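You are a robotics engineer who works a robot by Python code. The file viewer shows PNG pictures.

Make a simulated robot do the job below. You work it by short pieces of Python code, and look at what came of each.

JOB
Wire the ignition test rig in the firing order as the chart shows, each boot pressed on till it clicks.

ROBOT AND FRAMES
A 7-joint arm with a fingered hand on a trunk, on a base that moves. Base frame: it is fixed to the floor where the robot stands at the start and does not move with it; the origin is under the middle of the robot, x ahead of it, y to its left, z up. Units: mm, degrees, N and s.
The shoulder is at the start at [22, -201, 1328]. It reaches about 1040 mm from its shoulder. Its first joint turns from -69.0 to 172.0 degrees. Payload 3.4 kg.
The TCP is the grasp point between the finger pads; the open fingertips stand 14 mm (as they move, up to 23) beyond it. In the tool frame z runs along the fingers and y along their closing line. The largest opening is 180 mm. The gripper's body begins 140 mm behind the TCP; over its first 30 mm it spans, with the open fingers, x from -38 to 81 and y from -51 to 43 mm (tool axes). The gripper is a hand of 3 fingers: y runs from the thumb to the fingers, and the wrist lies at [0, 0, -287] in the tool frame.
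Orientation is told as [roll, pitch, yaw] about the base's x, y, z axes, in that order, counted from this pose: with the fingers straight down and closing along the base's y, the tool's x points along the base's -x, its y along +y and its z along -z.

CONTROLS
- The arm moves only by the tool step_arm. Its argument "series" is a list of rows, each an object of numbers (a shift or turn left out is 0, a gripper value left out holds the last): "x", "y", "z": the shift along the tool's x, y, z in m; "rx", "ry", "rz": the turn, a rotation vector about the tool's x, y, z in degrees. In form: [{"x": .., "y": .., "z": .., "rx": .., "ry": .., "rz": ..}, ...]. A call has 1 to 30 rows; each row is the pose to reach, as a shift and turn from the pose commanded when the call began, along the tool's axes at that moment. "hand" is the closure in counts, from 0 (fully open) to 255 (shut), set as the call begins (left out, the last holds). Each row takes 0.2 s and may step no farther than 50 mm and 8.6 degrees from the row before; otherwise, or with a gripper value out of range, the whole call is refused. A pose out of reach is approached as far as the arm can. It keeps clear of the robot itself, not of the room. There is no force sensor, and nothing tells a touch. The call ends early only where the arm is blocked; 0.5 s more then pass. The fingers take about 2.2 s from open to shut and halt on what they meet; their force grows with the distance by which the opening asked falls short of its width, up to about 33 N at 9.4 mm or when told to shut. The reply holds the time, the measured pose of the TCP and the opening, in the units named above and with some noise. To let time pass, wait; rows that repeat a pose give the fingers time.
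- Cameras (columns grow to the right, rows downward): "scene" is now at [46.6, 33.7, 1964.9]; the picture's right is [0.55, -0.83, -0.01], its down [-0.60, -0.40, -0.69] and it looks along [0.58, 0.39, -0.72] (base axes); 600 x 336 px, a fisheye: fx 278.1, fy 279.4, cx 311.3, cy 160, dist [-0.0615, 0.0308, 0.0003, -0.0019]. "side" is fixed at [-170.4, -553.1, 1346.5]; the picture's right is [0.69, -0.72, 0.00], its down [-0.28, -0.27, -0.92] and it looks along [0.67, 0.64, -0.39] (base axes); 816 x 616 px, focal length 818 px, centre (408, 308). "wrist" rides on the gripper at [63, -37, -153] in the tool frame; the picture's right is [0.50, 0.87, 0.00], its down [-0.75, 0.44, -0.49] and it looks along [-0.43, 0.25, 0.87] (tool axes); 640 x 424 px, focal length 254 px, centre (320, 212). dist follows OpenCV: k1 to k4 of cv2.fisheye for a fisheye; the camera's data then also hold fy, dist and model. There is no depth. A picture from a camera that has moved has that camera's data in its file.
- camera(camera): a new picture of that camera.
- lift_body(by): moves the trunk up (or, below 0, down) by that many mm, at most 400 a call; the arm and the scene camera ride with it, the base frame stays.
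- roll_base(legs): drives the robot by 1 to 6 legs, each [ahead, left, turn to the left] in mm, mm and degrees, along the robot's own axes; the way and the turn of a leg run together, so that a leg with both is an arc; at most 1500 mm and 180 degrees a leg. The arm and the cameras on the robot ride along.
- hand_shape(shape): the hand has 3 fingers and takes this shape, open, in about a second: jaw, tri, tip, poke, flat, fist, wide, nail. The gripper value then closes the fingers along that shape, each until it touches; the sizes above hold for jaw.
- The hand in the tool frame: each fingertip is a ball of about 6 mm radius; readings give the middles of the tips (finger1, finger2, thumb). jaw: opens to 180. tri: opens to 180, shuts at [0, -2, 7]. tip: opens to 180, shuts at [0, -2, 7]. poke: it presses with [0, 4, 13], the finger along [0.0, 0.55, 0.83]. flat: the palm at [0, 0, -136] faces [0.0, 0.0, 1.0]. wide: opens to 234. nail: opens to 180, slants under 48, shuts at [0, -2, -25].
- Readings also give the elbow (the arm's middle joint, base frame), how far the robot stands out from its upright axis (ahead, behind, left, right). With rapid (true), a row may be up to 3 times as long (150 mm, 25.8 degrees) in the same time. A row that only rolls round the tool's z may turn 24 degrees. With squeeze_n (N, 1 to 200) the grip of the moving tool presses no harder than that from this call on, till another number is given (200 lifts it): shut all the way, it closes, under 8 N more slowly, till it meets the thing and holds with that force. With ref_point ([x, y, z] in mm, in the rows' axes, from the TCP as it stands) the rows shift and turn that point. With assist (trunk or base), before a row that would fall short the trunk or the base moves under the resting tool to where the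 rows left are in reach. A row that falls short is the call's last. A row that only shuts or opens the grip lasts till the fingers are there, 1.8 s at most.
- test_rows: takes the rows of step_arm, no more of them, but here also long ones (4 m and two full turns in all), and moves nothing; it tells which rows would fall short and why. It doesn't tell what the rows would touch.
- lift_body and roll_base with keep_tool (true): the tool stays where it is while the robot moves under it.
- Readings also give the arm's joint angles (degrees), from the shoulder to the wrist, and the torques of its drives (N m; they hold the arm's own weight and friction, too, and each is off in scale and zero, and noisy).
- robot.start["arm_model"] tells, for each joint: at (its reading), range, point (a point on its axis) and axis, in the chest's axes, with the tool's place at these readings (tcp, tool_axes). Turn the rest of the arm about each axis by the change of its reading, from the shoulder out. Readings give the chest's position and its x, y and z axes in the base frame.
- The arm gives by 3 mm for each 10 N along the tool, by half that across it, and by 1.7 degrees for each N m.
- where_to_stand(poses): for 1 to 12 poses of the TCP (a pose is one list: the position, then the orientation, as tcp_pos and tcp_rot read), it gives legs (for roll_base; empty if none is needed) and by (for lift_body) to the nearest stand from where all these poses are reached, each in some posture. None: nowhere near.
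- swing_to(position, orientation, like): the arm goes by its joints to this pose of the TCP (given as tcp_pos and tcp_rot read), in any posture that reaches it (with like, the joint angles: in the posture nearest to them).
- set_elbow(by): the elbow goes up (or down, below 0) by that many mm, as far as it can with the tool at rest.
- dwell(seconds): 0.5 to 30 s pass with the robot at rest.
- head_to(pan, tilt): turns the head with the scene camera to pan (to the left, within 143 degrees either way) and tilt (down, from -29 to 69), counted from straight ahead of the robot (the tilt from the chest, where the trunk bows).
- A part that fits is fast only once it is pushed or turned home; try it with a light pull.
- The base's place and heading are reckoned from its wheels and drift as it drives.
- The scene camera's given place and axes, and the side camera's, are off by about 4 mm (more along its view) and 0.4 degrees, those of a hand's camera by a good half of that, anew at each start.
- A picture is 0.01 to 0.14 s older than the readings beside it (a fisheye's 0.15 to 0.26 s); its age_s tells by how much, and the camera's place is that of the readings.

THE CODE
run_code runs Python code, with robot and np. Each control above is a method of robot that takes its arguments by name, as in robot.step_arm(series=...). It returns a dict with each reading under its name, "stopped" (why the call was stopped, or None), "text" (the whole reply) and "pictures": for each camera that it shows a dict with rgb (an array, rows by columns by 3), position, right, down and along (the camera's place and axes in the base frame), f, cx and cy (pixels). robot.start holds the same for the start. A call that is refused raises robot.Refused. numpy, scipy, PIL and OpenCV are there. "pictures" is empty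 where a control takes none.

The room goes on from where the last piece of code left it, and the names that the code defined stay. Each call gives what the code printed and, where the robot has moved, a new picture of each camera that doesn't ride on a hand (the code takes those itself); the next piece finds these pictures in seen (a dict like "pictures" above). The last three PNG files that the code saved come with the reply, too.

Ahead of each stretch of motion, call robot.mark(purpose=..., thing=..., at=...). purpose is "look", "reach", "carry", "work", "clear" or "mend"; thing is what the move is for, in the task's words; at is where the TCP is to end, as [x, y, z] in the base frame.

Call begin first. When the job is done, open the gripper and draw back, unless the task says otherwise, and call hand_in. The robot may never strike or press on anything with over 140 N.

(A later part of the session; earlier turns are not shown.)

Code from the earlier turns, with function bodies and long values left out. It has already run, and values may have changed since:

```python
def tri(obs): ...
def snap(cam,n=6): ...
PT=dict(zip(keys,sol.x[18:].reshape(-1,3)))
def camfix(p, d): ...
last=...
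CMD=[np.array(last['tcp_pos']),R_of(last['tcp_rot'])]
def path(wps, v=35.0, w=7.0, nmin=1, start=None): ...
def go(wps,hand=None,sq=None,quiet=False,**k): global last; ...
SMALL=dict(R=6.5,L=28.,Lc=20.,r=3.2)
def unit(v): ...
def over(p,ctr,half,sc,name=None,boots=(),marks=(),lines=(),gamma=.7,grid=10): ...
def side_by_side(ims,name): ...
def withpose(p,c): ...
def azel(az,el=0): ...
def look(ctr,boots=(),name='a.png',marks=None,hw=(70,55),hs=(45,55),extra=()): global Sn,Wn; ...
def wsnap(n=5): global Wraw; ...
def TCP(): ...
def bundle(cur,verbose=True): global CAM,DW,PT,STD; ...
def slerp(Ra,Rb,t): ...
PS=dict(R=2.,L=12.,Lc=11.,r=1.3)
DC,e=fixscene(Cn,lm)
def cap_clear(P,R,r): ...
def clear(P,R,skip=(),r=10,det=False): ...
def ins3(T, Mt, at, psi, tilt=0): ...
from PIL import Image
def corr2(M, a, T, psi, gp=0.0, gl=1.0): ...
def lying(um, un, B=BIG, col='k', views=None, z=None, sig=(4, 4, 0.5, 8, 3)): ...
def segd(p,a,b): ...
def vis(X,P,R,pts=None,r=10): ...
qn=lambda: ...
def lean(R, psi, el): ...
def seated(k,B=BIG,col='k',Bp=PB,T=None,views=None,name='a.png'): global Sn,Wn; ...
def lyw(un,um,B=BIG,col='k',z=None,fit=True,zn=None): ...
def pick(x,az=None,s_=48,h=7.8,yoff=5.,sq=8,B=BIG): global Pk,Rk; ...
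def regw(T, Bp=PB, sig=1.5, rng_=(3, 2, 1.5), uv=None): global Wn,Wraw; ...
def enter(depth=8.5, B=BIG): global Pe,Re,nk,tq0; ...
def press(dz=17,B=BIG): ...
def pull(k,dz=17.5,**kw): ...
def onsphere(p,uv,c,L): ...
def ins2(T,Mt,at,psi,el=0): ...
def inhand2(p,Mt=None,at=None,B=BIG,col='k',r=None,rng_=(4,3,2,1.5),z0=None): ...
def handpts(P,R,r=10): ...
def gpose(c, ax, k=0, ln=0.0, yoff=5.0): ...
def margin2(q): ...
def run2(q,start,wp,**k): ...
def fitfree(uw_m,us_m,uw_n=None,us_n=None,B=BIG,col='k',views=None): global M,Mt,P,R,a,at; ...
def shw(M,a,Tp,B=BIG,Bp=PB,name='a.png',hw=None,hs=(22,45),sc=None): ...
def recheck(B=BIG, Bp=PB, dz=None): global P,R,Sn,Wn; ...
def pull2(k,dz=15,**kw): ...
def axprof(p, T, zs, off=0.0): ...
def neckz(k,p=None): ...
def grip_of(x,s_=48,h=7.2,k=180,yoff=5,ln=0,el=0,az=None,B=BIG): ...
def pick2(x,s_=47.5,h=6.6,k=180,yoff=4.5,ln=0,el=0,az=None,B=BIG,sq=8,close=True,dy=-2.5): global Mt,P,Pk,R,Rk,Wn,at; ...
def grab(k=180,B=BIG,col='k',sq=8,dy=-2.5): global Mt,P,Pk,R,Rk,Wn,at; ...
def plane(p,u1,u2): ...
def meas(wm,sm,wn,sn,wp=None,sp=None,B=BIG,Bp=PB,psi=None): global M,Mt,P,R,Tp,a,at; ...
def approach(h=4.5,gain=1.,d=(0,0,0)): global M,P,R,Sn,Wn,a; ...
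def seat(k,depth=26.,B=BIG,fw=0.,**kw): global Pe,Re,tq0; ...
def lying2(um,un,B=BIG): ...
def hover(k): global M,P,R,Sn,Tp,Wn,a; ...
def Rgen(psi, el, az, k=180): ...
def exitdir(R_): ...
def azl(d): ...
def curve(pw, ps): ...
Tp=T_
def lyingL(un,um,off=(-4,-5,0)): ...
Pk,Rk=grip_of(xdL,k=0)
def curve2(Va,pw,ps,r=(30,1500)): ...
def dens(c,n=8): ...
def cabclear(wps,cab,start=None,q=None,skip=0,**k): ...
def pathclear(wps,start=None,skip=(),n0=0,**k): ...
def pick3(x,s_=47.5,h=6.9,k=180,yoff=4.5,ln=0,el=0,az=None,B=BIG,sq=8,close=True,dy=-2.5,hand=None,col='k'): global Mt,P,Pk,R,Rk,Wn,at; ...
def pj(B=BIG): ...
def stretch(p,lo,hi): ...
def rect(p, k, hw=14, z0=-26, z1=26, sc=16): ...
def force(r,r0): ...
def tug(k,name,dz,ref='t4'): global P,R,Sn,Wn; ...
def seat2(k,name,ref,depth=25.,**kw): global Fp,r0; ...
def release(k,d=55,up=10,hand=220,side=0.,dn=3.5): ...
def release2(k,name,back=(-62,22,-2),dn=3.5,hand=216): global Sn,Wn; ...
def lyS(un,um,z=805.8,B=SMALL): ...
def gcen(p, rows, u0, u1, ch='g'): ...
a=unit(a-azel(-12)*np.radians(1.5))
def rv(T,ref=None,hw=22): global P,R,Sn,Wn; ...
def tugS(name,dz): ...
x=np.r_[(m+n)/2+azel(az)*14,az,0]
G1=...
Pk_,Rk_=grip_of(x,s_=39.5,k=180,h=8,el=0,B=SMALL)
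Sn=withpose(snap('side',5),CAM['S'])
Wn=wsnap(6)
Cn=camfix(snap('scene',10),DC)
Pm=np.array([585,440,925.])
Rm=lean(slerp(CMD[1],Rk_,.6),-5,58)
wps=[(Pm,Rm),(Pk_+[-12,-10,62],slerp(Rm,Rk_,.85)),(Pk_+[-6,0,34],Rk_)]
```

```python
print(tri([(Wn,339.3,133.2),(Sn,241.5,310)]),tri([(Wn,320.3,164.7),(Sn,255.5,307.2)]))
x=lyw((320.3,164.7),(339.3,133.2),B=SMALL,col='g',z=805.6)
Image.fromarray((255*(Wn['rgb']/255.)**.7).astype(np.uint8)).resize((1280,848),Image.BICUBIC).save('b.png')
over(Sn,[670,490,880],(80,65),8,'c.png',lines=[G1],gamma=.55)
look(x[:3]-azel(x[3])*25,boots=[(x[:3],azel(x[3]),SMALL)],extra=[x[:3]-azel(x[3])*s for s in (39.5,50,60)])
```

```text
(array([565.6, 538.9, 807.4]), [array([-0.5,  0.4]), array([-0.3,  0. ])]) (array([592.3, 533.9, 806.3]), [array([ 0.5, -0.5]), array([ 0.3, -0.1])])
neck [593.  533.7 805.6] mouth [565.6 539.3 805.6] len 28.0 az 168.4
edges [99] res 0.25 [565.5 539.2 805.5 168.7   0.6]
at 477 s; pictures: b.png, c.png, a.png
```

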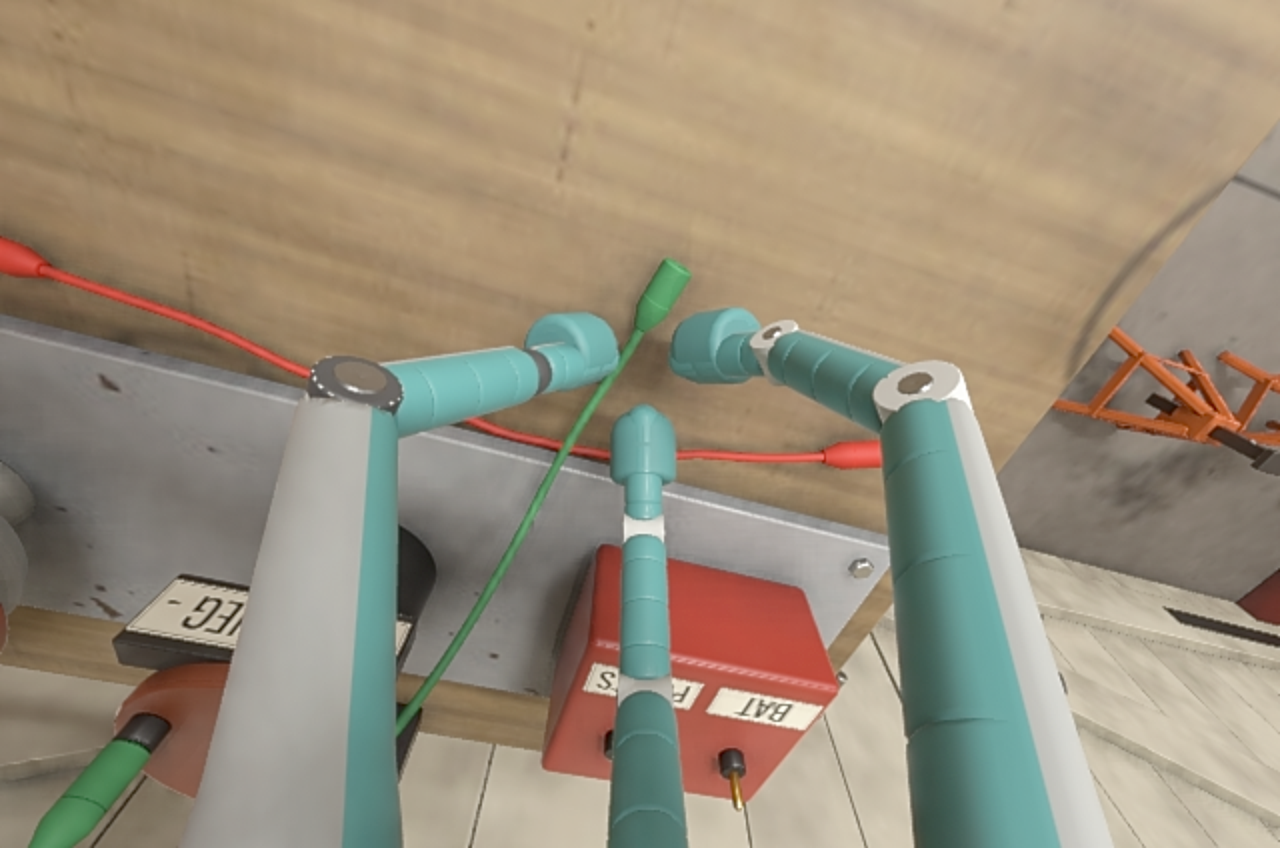

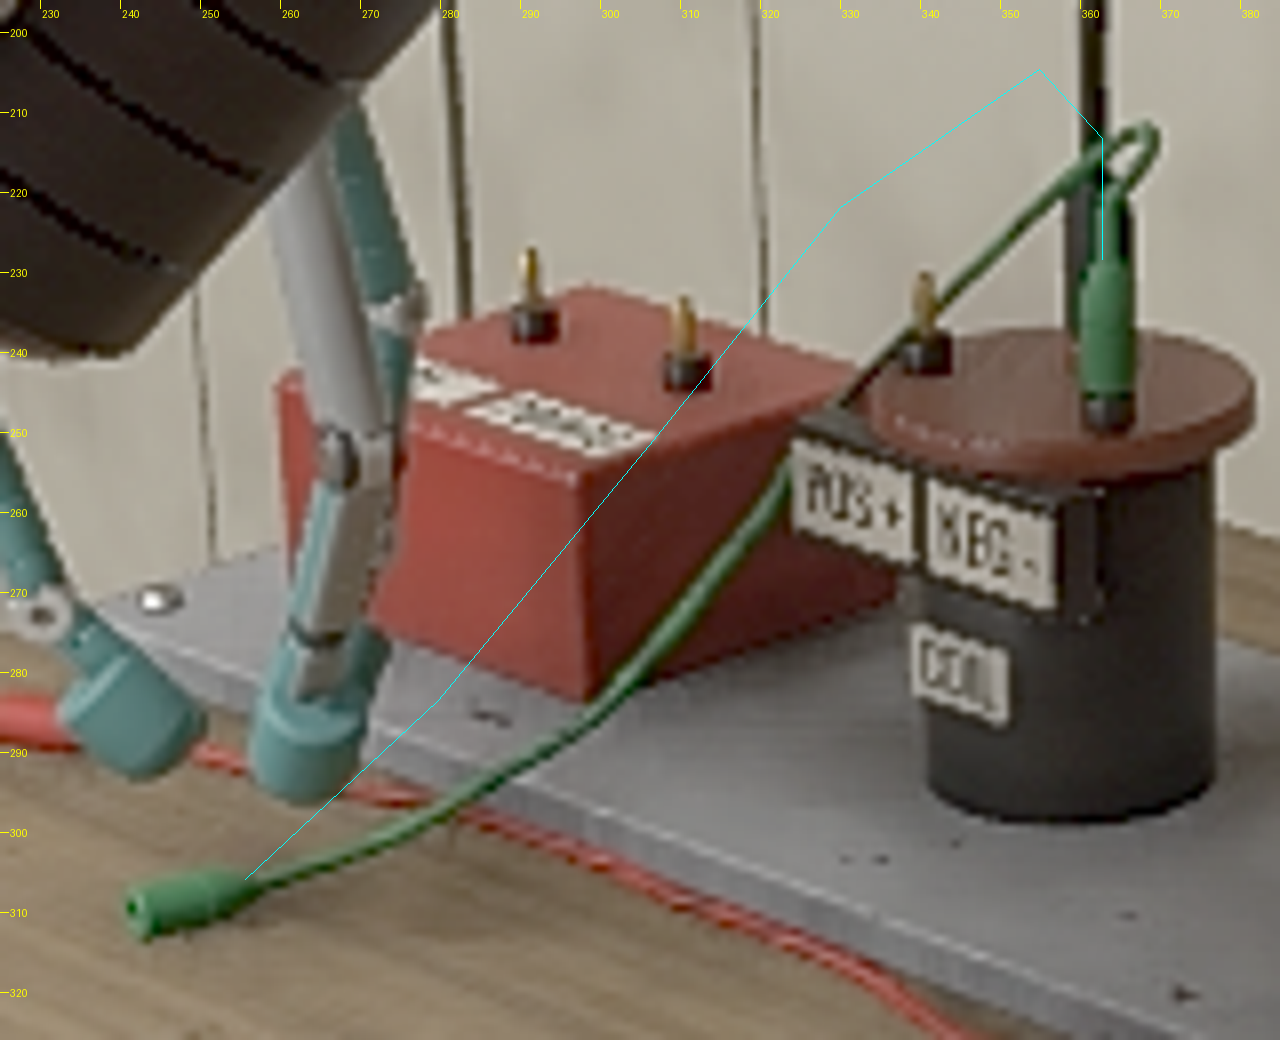

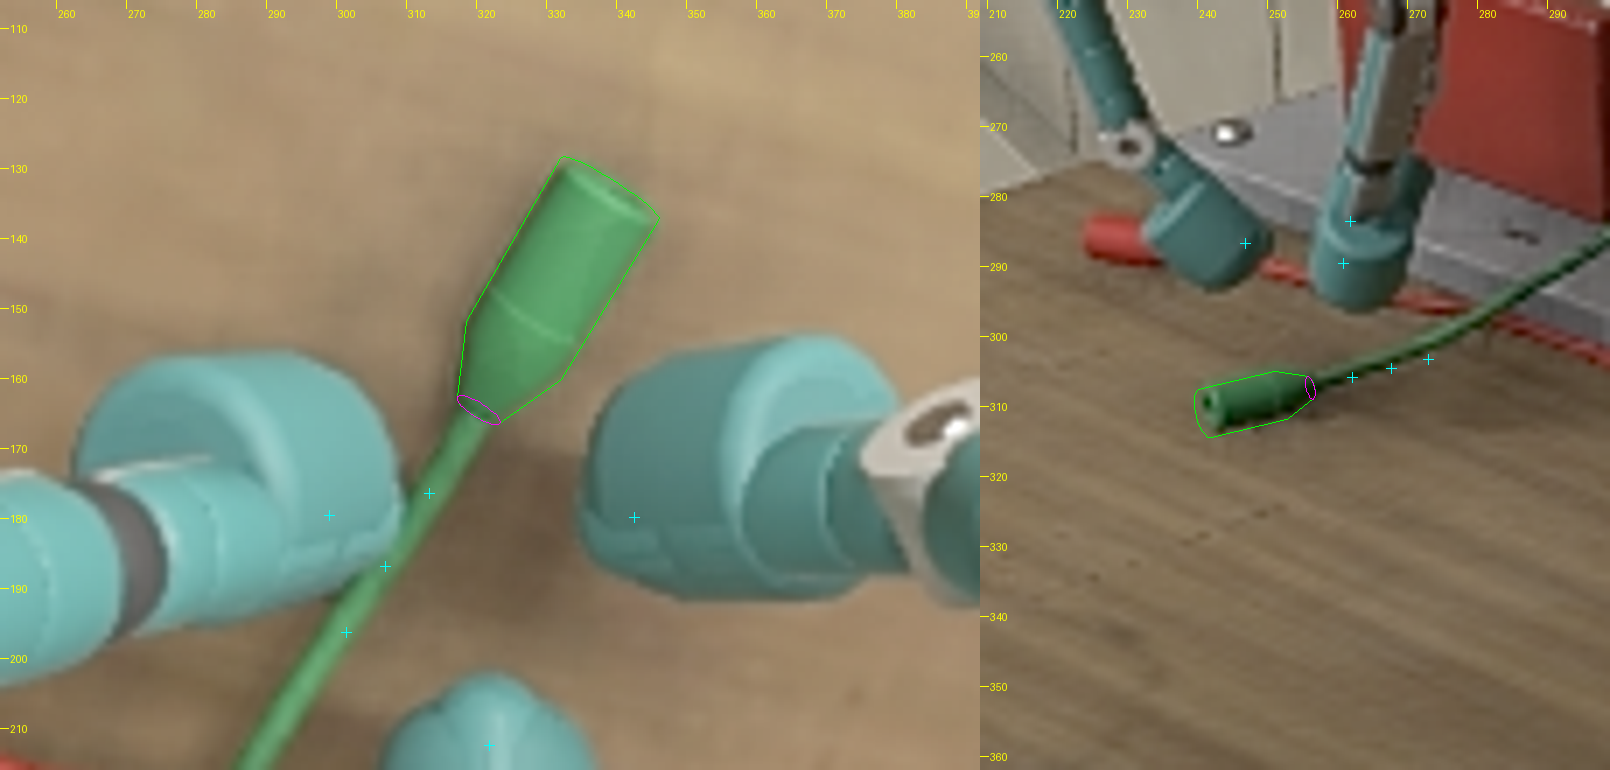

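```python
G1=np.vstack([[[738.4,417.1,939.8],[742,419,962],[756,428,958]],curve([(200,365),(225,325),(250,287),(275,238),(295,203),(308,185)],[(255.5,307.2),(270,301.5),(282,296.5),(298,286.5),(310,273),(323,255.5),(331,245),(342,235),(358,219),(366,212)]),[x[:3]-azel(x[3])*28]]);print(G1)
Pk_,Rk_=grip_of(x,39.5,6.7,180,3.5,0,1.5,None,SMALL)
robot.mark(purpose='reach',thing='free boot of the green wire',at=Pk_.round().tolist())
pick3(x,s_=39.5,h=6.7,k=180,yoff=3.5,el=1.5,B=SMALL,dy=-1.5,col='g')
```

```text
[[738.4 417.1 939.8]
 [742.  419.  962. ]
 [756.  428.  958. ]
 [729.1 489.7 895.7]
 [712.1 497.8 873.8]
 [694.4 507.5 849. ]
 [659.5 515.9 823.8]
 [627.7 523.5 813.7]
 [610.9 529.3 809.6]
 [592.9 533.7 805.5]]
E [-1.1 -1.8 -0.1]
t 478.1 n 5 tcp [607.2, 537.5, 814.7] err [1.  0.8 2. ] [ 0.3 -0.2  0.1] w 21.0 tips [[14.2, 7.6, 6.4], [-14.3, 8.3, 7.1], [0.0, -17.4, 6.7]] q [ 53.  -4. -68.  66.  47. -94. -17.]
[18.89, -7.31, 3.67, 2.8, -0.68, 0.0, -0.01]
t 480.1 n 9 tcp [607.2, 537.3, 815.3] err [1.3 2.  2.6] [0.3 0.  0.1] w 0.4 tips [[6.3, 4.5, 7.5], [-7.1, 4.8, 8.4], [0.2, -7.2, 8.2]] q [ 52.  -4. -68.  67.  47. -94. -17.]
edges [0] res None in hand: mouth [41.  -3.1  7.1] axis [99.9 -4.4 -1. ] at grip [ 0.  -1.3  7.5]
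[ 1.3 -0.4  3.5] [18.05, -5.33, 2.9, 2.49, -0.7, -0.29, -0.05]
at 481 s; pictures: scene, side, a.png
```

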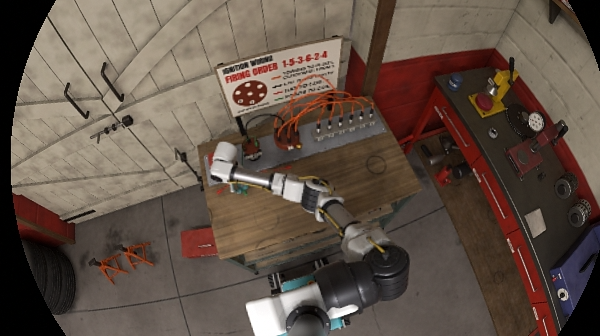

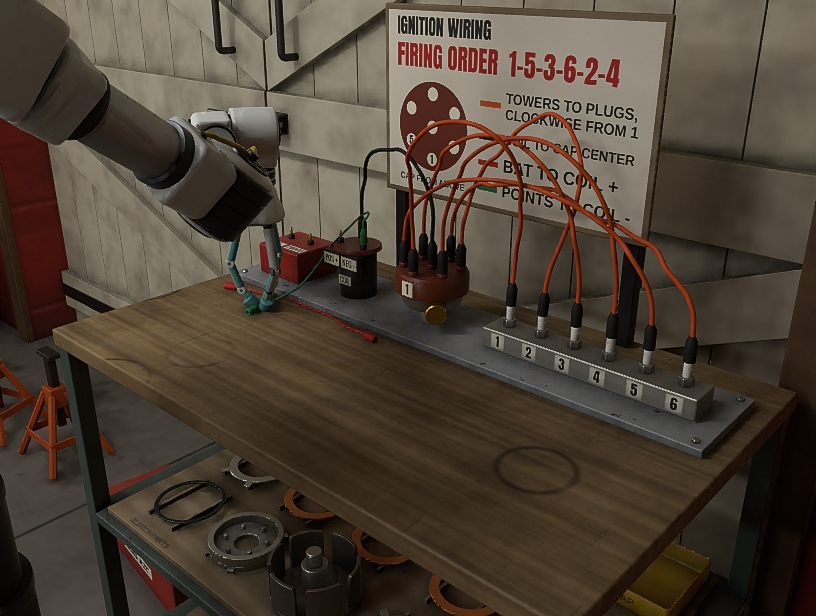

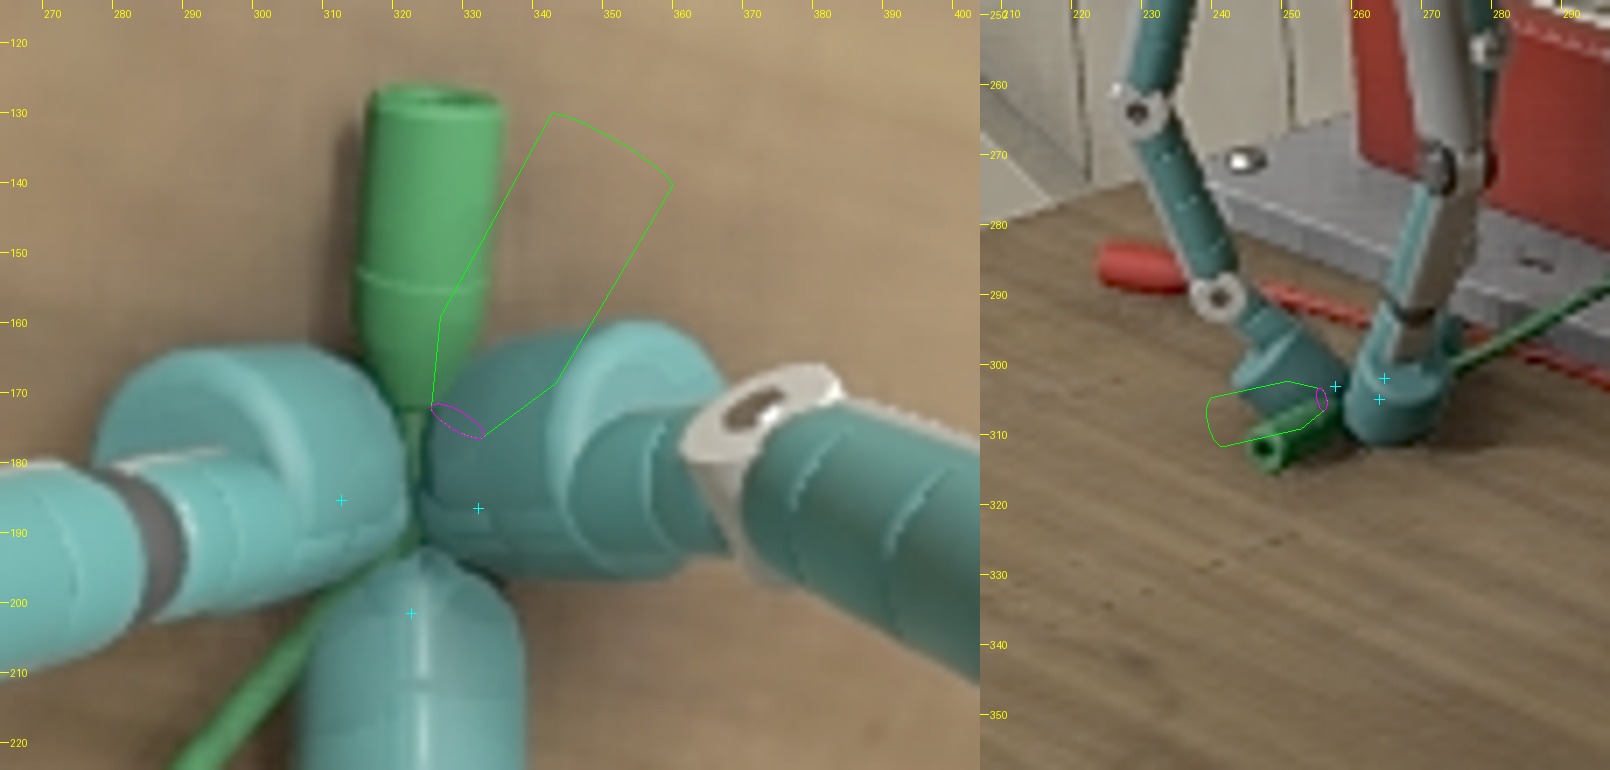

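```python
robot.mark(purpose='carry',thing='green wire to POINTS',at=(PT['pts']+[-10,0,50]).round().tolist())
go([(Pk+[5,0,34],Rk)],v=14)
Wn=wsnap();Sn=withpose(snap('side',6),CAM['S']);P,R=TCP()
Mt=np.array([37,-15,14.]);at=unit(Mt-[11.6,-4,9.6])
side_by_side([over(Wn,P+R@Mt*.6,(45,50),9,boots=[(P+R@Mt,R@at,SMALL)]),over(Sn,P+R@Mt*.6,(30,32),14,boots=[(P+R@Mt,R@at,SMALL)],gamma=.55)],'a.png')
```

```text
t 482.1 n 4 tcp [611.0, 534.1, 845.9] err [ 0.1 -1.2 -0.8] [-0.1  0.1 -0.1] w 0.4 tips [[6.3, 4.5, 7.5], [-7.0, 4.1, 8.4], [0.2, -7.2, 8.2]] q [ 54.  -4. -66.  69.  48. -98. -16.]
at 482 s; pictures: scene, side, a.png
```

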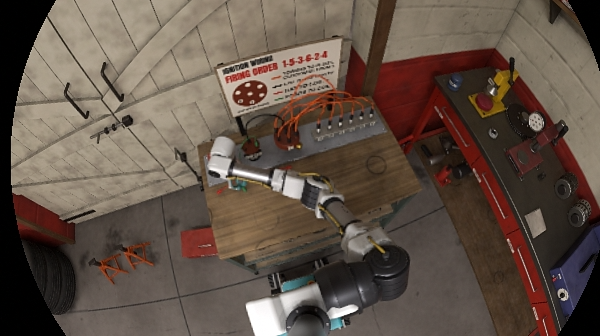

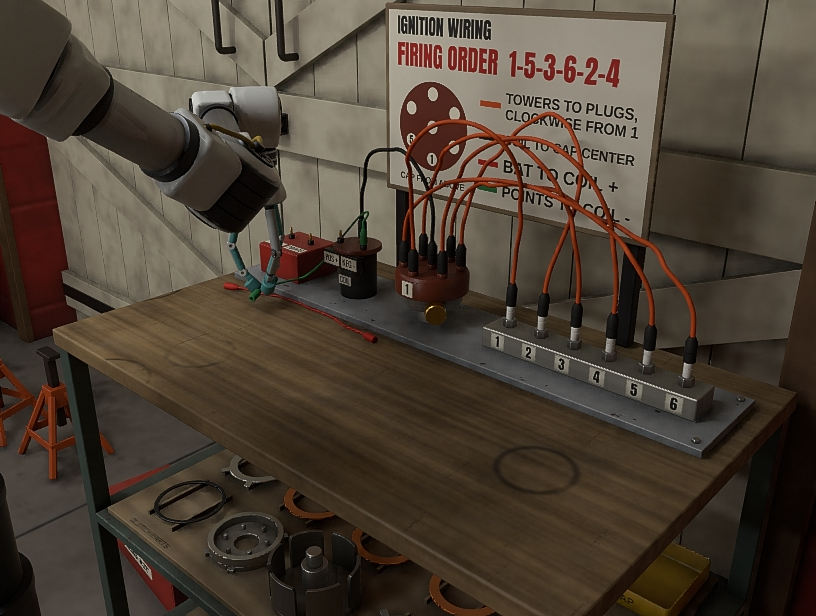

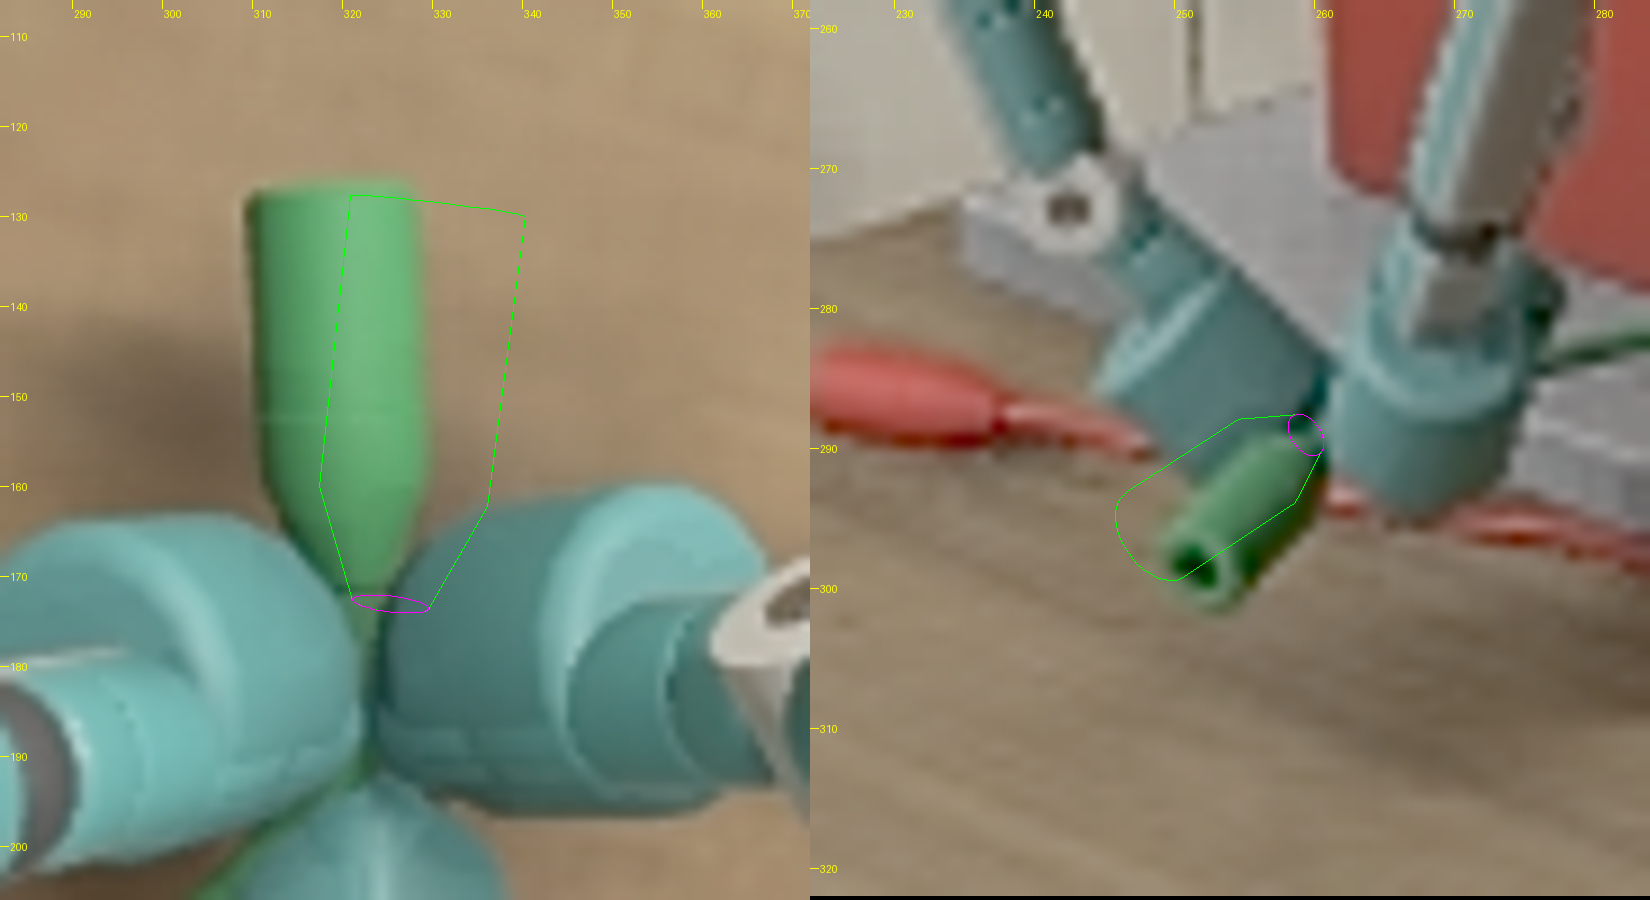

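```python
M,e=tri([(Wn,318.7,127.3),(Sn,251.5,298.5)]);N_,e2=tri([(Wn,321.3,171.5),(Sn,259.8,289.8)])
Mt=R.T@(M-P);Nt=R.T@(N_-P);at=unit(Mt-Nt);print(Mt,Nt,np.linalg.norm(Mt-Nt),e,e2,at)
for psi in (-16,-8,0,8):
  for tilt in (0,6):
    Pi,Ri=ins3(PT['pts']+[0,0,14],Mt,at,psi,tilt)
    wps=[((655,560,925),lean(slerp(CMD[1],Ri,.5),0,50)),(Pi+[-40,0,14],slerp(CMD[1],Ri,.9)),(Pi,Ri)]
    q,info,_=run2(qn(),None,wps,v=25,w=5.5)
    Pe_,Re_=ins3(PT['pts']+[0,0,-16],Mt,at,psi,tilt)
    print(psi,tilt,q.round(),info,min(pathclear(wps,v=25,w=5.5,skip=('pts',)),key=lambda a:a[1]),clear(Pe_,Re_,skip=('pts',)),Ri[:,2],Ri[:,1])
```

```text
[ 34.3 -21.5  16.4] [11.7 -6.7  9.9] 27.783272050615444 [array([ 0.7, -0.6]), array([ 0.3, -0.1])] [array([ 0.6, -0.5]), array([ 0.3, -0.1])] [ 0.8 -0.5  0.2]
-16 0 [ 49. -10. -92.  56. -27. -81.  49.] {'mg': 13, 'mx': 9, 'err': 0.0, 'q6': 81, 'ez': 1071, 'tot': 272} ('table', 39.6) [('bat', 24.0), ('box', 24.7), ('table', 63.8)] [ 1.  -0.2 -0.2] [0.3 0.8 0.5]
-16 6 [ 50.  -9. -89.  59. -21. -81.  44.] {'mg': 14, 'mx': 8, 'err': 0.0, 'q6': 81, 'ez': 1072, 'tot': 256} ('table', 39.3) [('bat', 24.5), ('box', 28.4), ('coil', 63.8)] [ 0.9 -0.2 -0.3] [0.4 0.8 0.5]
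-8 0 [ 48.  -3. -91.  64. -30. -75.  46.] {'mg': 18, 'mx': 8, 'err': 0.0, 'q6': 75, 'ez': 1068, 'tot': 261} ('table', 39.5) [('box', 24.9), ('bat', 29.0), ('coil', 58.9)] [ 1.  -0.1 -0.2] [0.2 0.8 0.5]
-8 6 [ 49.  -3. -88.  67. -23. -75.  41.] {'mg': 18, 'mx': 7, 'err': 0.0, 'q6': 75, 'ez': 1073, 'tot': 241} ('table', 39.1) [('box', 28.4), ('bat', 28.7), ('coil', 57.7)] [ 0.9 -0.1 -0.3] [0.2 0.8 0.5]
0 0 [ 47.   3. -89.  70. -33. -67.  44.] {'mg': 18, 'mx': 8, 'err': 0.0, 'q6': 67, 'ez': 1064, 'tot': 262} ('table', 39.9) [('box', 25.4), ('bat', 33.2), ('coil', 51.1)] [ 1.   0.1 -0.2] [0.1 0.8 0.5]
0 6 [ 48.   3. -86.  73. -25. -67.  37.] {'mg': 18, 'mx': 7, 'err': 0.0, 'q6': 67, 'ez': 1070, 'tot': 239} ('table', 39.1) [('box', 28.8), ('bat', 32.5), ('coil', 50.0)] [ 0.9  0.1 -0.3] [0.1 0.8 0.5]
8 0 [ 45.   8. -86.  75. -36. -57.  41.] {'mg': 18, 'mx': 7, 'err': 0.0, 'q6': 57, 'ez': 1059, 'tot': 273} ('table', 39.7) [('box', 26.4), ('bat', 36.8), ('coil', 41.0)] [ 1.   0.2 -0.2] [-0.   0.8  0.5]
8 6 [ 46.   8. -84.  78. -26. -58.  33.] {'mg': 18, 'mx': 7, 'err': 0.0, 'q6': 58, 'ez': 1065, 'tot': 246} ('table', 39.4) [('box', 29.4), ('bat', 35.7), ('coil', 40.0)] [ 0.9  0.2 -0.3] [0.  0.9 0.5]
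at 482 s; pictures: none, as the robot has not moved
```

```python
Pi,Ri=ins3(PT['pts']+[0,0,16],Mt,at,-8,0)
wps=[((650,556,925),lean(slerp(CMD[1],Ri,.5),0,50)),(Pi+[-36,0,14],slerp(CMD[1],Ri,.9)),(Pi,Ri)]
q,info,pts_=run2(qn(),None,wps,v=25,w=5.5);print(info,vis(PT['pts'],Pi,Ri,pts_),vis(PT['pts']+[0,0,30],Pi,Ri,pts_))
print([np.round(p+r@Mt).tolist() for p,r in path(wps,v=25,w=5.5)])
robot.mark(purpose='carry',thing='green wire to POINTS',at=Pi.round().tolist())
go(wps,v=25,w=5.5)
hover('pts');shw(M,a,Tp,SMALL,PS);pj(SMALL)
```

```text
{'mg': 18, 'mx': 9, 'err': 0.0, 'q6': 75, 'ez': 1069, 'tot': 264} (np.float64(23.5), 65) (np.float64(2.2), 63)
[[574.0, 523.0, 835.0], [578.0, 526.0, 843.0], [583.0, 529.0, 850.0], [590.0, 533.0, 857.0], [598.0, 536.0, 864.0], [607.0, 540.0, 871.0], [616.0, 544.0, 878.0], [626.0, 548.0, 884.0], [637.0, 553.0, 891.0], [649.0, 559.0, 899.0], [663.0, 565.0, 907.0], [679.0, 571.0, 915.0], [697.0, 575.0, 920.0], [717.0, 577.0, 922.0], [743.0, 578.0, 913.0], [756.0, 578.0, 908.0]]
t 485.8 n 16 tcp [750.5, 578.1, 951.3] err [ 0.7  0.7 -0. ] [-0.  -0.2  0.1] w 0.4 tips [[6.2, 3.8, 7.8], [-7.0, 4.1, 8.4], [0.2, -7.2, 8.2]] q [ 48.  -4. -91.  64. -30. -75.  46.]
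[319.4 126.7] [310.7 224.5] [321.9 171.3] [309.9 209.8] [320.1  97.1] [310.2 233.2]
at 486 s; pictures: scene, side, a.png
```

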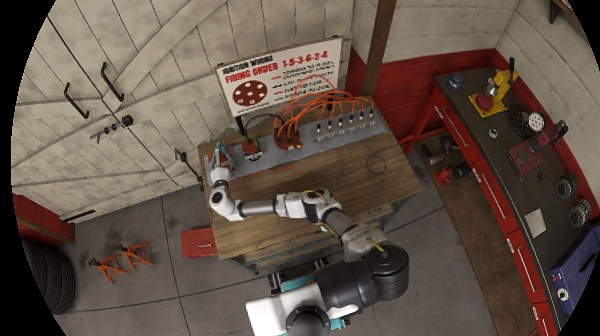

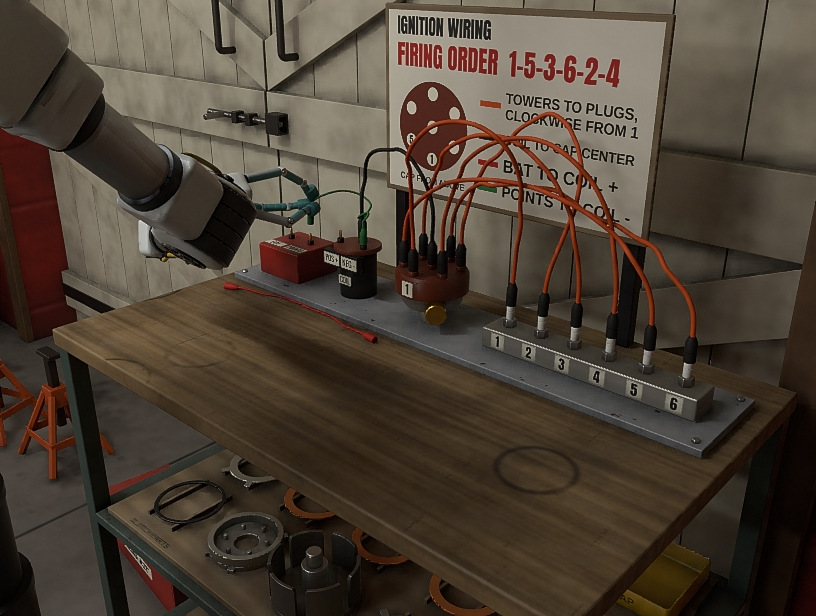

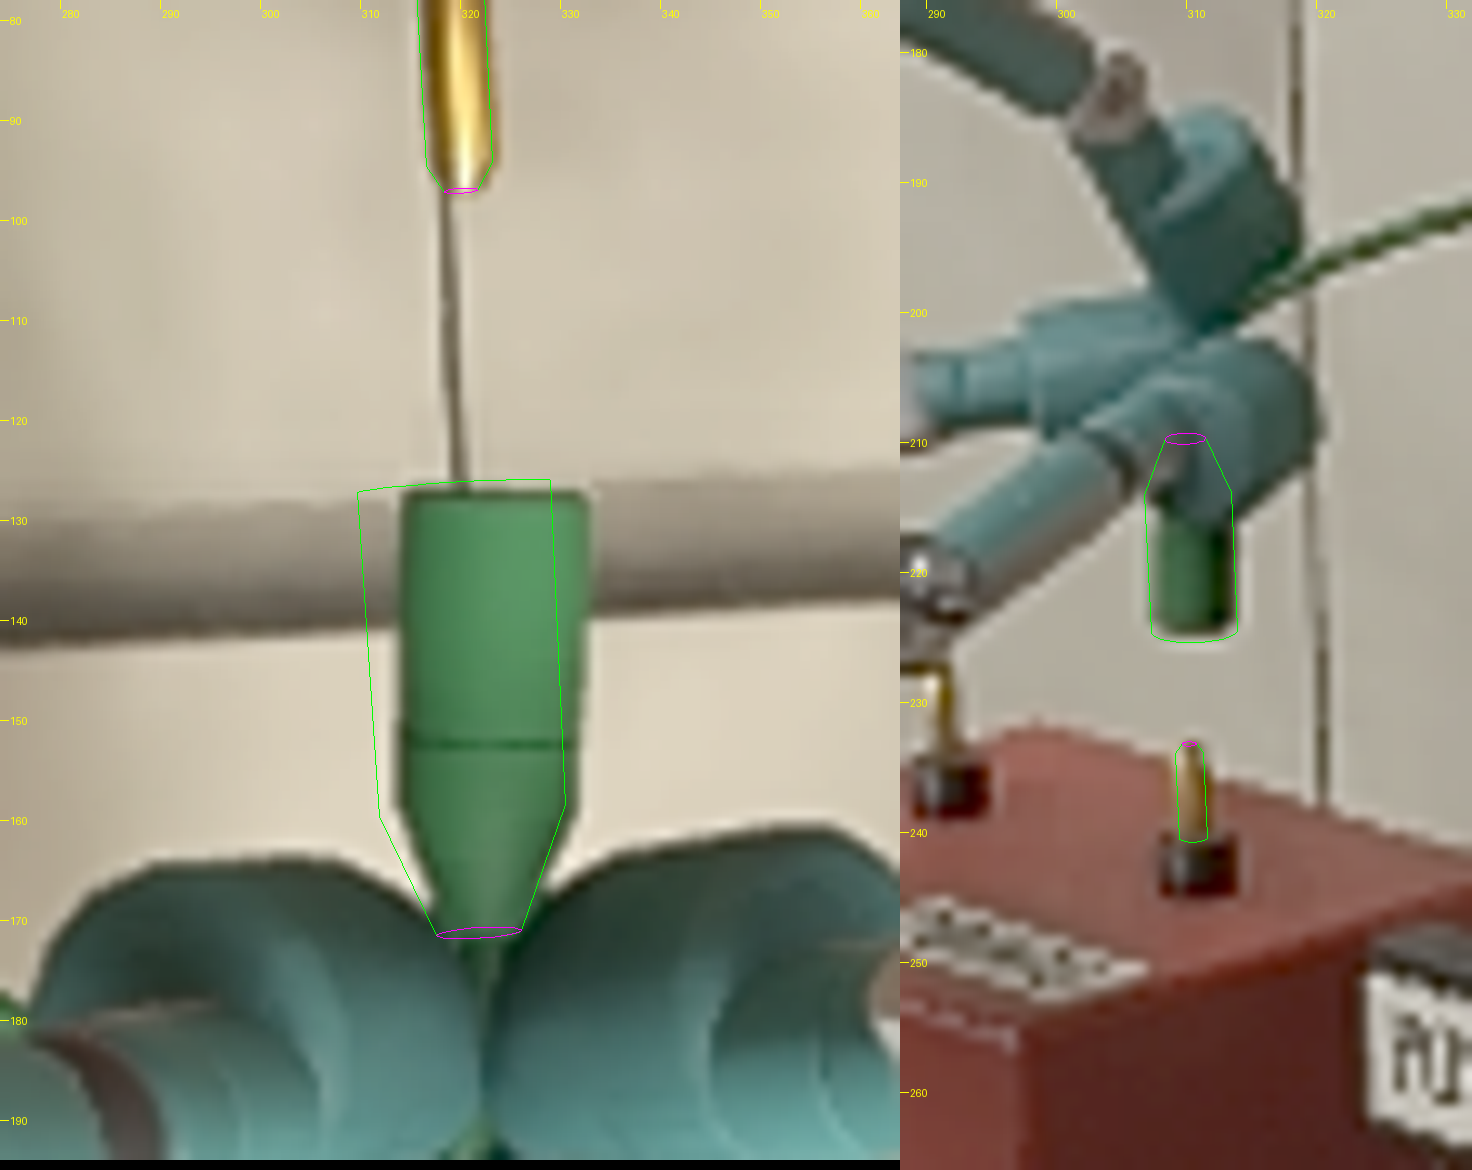

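```python
print(gcen(Sn,range(216,226),302,319,'g'))
meas((323.6,127.2),(310.5,224),(322.2,171),(310.1,209.8),(320.3,97.3),(310.1,233.2),SMALL,PS)
robot.mark(purpose='carry',thing='green wire to POINTS',at=(CMD[0]+Tp+[0,0,4]-M).round().tolist())
approach(h=4);shw(M,a,Tp,SMALL,PS);pj(SMALL)
```

```text
[310.69, 310.72, 310.87, 310.88, 310.89, 310.96, 310.96, 310.73, 310.38, 310.38]
mouth-post [ 2.6  0.8 17.1] post [756.  577.8 892.3] res [array([-0.1, -0.3]), array([-0. , -0.1])] [array([-0. , -0.1]), array([-0., -0.])] 
lean along/left [2.5 5. ] tool mouth [ 35.2 -19.1  17.8] neck [11.4 -6.4 10.2]
t 487.1 n 4 tcp [749.3, 580.1, 938.1] err [ 0.   0.  -0.5] [0.2 0.1 0.3] w 0.4 tips [[6.2, 3.8, 7.8], [-7.0, 4.1, 8.4], [0.2, -7.2, 8.2]] q [ 48.  -5. -91.  62. -26. -75.  41.]
[323.5 126.9] [310.2 231. ] [322.1 171.4] [309.6 216.4] [323.7 120. ] [310.1 233.2]
at 487 s; pictures: scene, side, a.png
```

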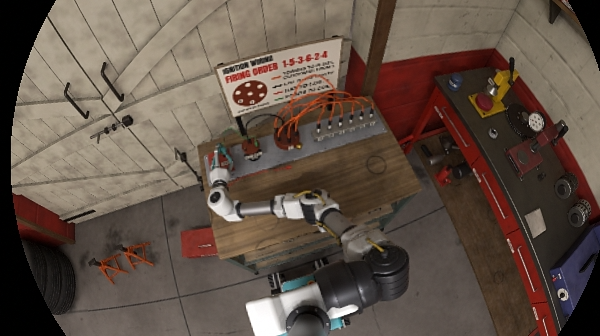

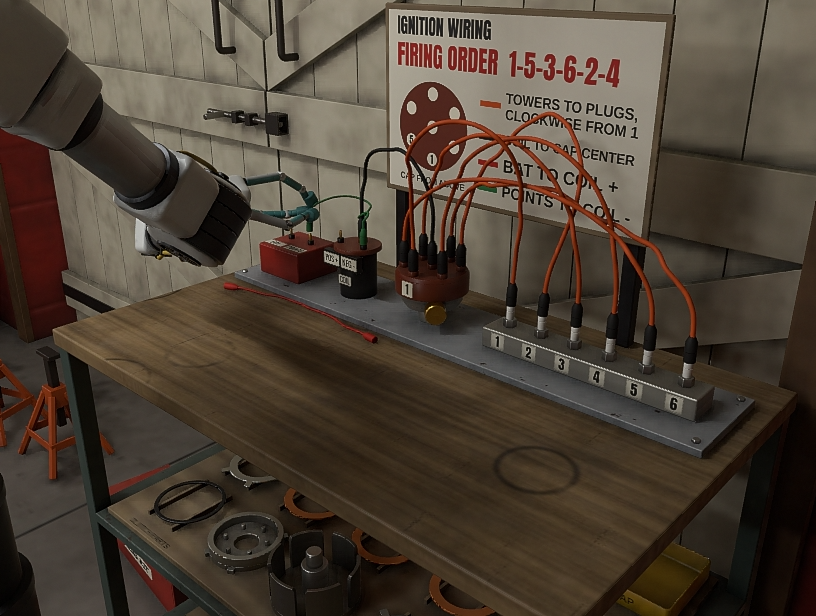

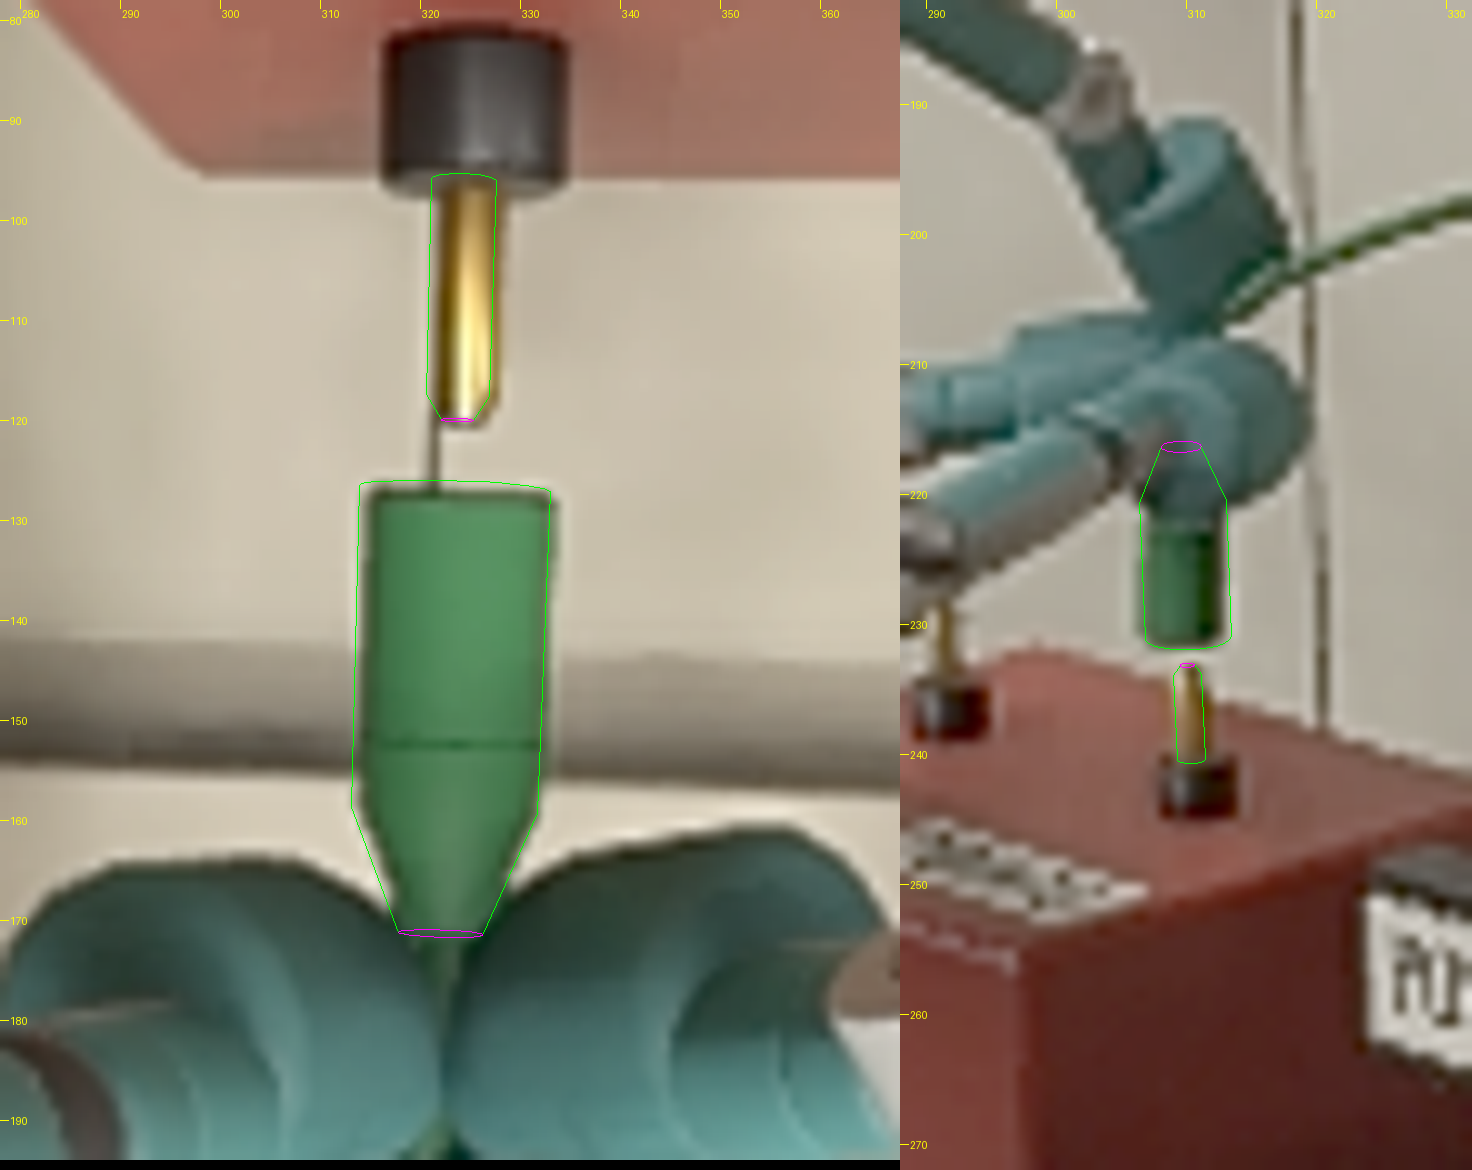

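```python
print(gcen(Sn,range(223,232),302,319,'g'))
meas((324.2,127.2),(309.6,230.8),(322.3,171),(309.2,216.4),(324.4,120.4),(310.2,233.2),SMALL,PS)
r0=last;Pe,Re=CMD[0].copy(),CMD[1].copy();d=Tp-M;h=-d[2];d[2]=0;print(d,h)
robot.mark(purpose='work',thing='press the green boot onto POINTS',at=(Pe+d+[0,0,-h-16]).round().tolist())
go([(Pe+d+[0,0,-max(h-2,.5)],Re),(Pe+d+[0,0,-h-2],Re),(Pe+d+[0,0,-h-10],Re)],v=3.5,nmin=5)
rv(Tp)
```

```text
[309.94, 310.03, 310.04, 309.93, 309.99, 310.02, 310.05, 310.08, 309.46]
mouth-post [-1.   0.2  4.5] post [756.5 578.1 892.3] res [array([0.1, 0.2]), array([0. , 0.1])] [array([-0.1, -0.3]), array([-0. , -0.1])] 
lean along/left [-0.6  0.9] tool mouth [ 35.3 -18.6  16.8] neck [11.4 -6.2  9.3]
[ 1.  -0.2  0. ] 4.487782627223737
t 488.7 n 6 tcp [751.0, 580.2, 925.4] err [0.7 0.3 1.3] [ 0.2 -0.   0.2] w 0.4 tips [[6.2, 3.8, 7.8], [-6.8, 4.7, 7.2], [0.2, -7.2, 8.2]] q [ 49.  -6. -93.  60. -26. -74.  43.]
actual-cmd [ 1.3 -1.   1.1] force [-0.   0.4 -4.5]
at 489 s; pictures: scene, side, a.png
```

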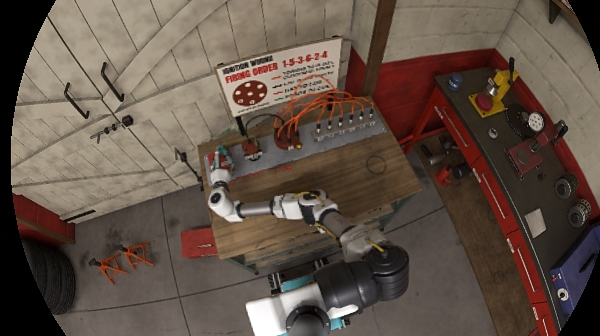

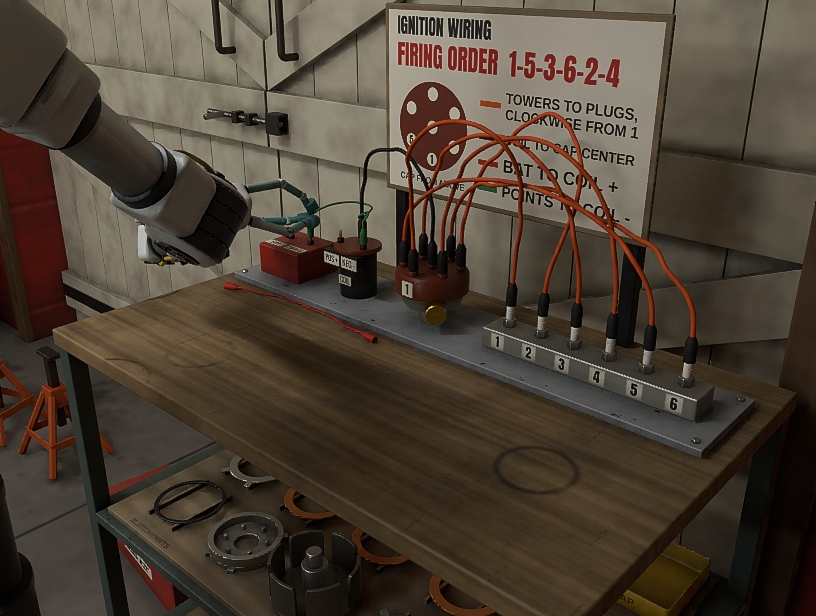

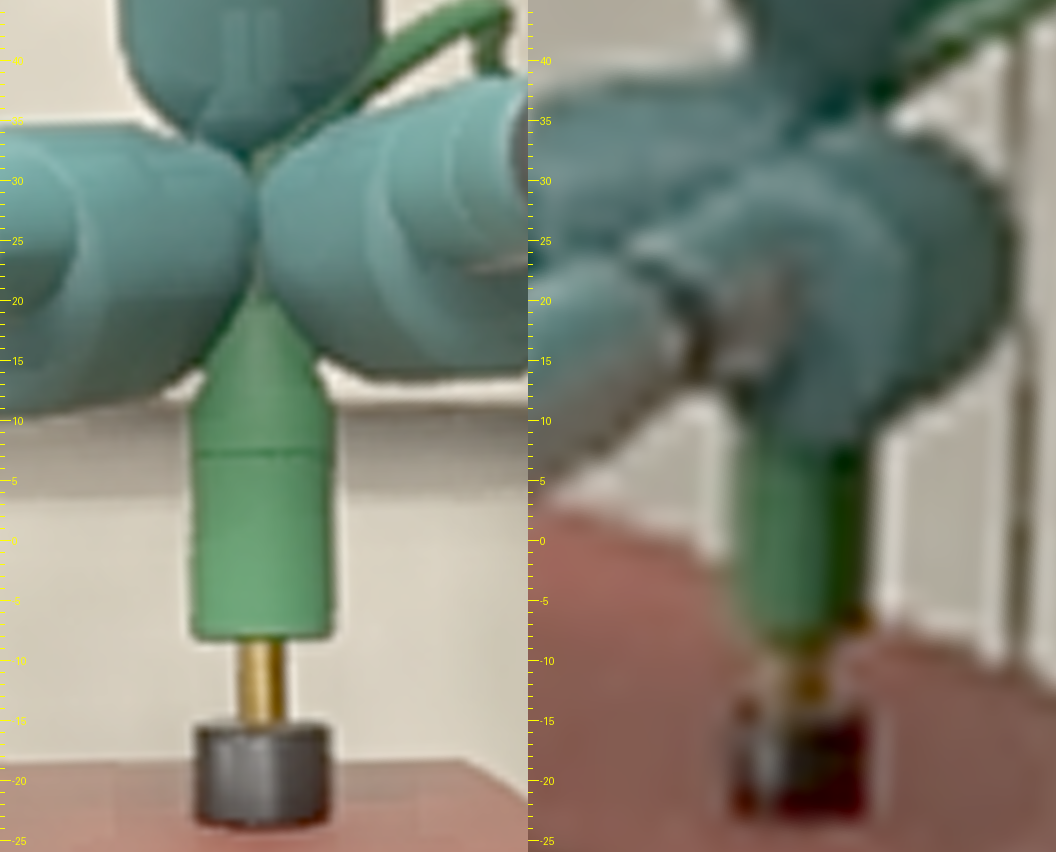

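```python
go([(CMD[0]+[0,0,-15],Re)],v=4,nmin=4);rv(Tp)
```

```text
t 490.0 n 5 tcp [750.9, 580.0, 917.6] err [0.6 0.1 8.5] [ 0.2 -0.5  0.2] w 0.4 tips [[5.6, 3.9, 7.5], [-6.8, 4.7, 7.2], [-0.4, -6.3, 8.4]] q [ 48.  -6. -94.  57. -27. -73.  45.]
actual-cmd [0.5 0.9 8.4] force [  0.9   1.8 -13.7]
at 490 s; pictures: scene, side, a.png
```

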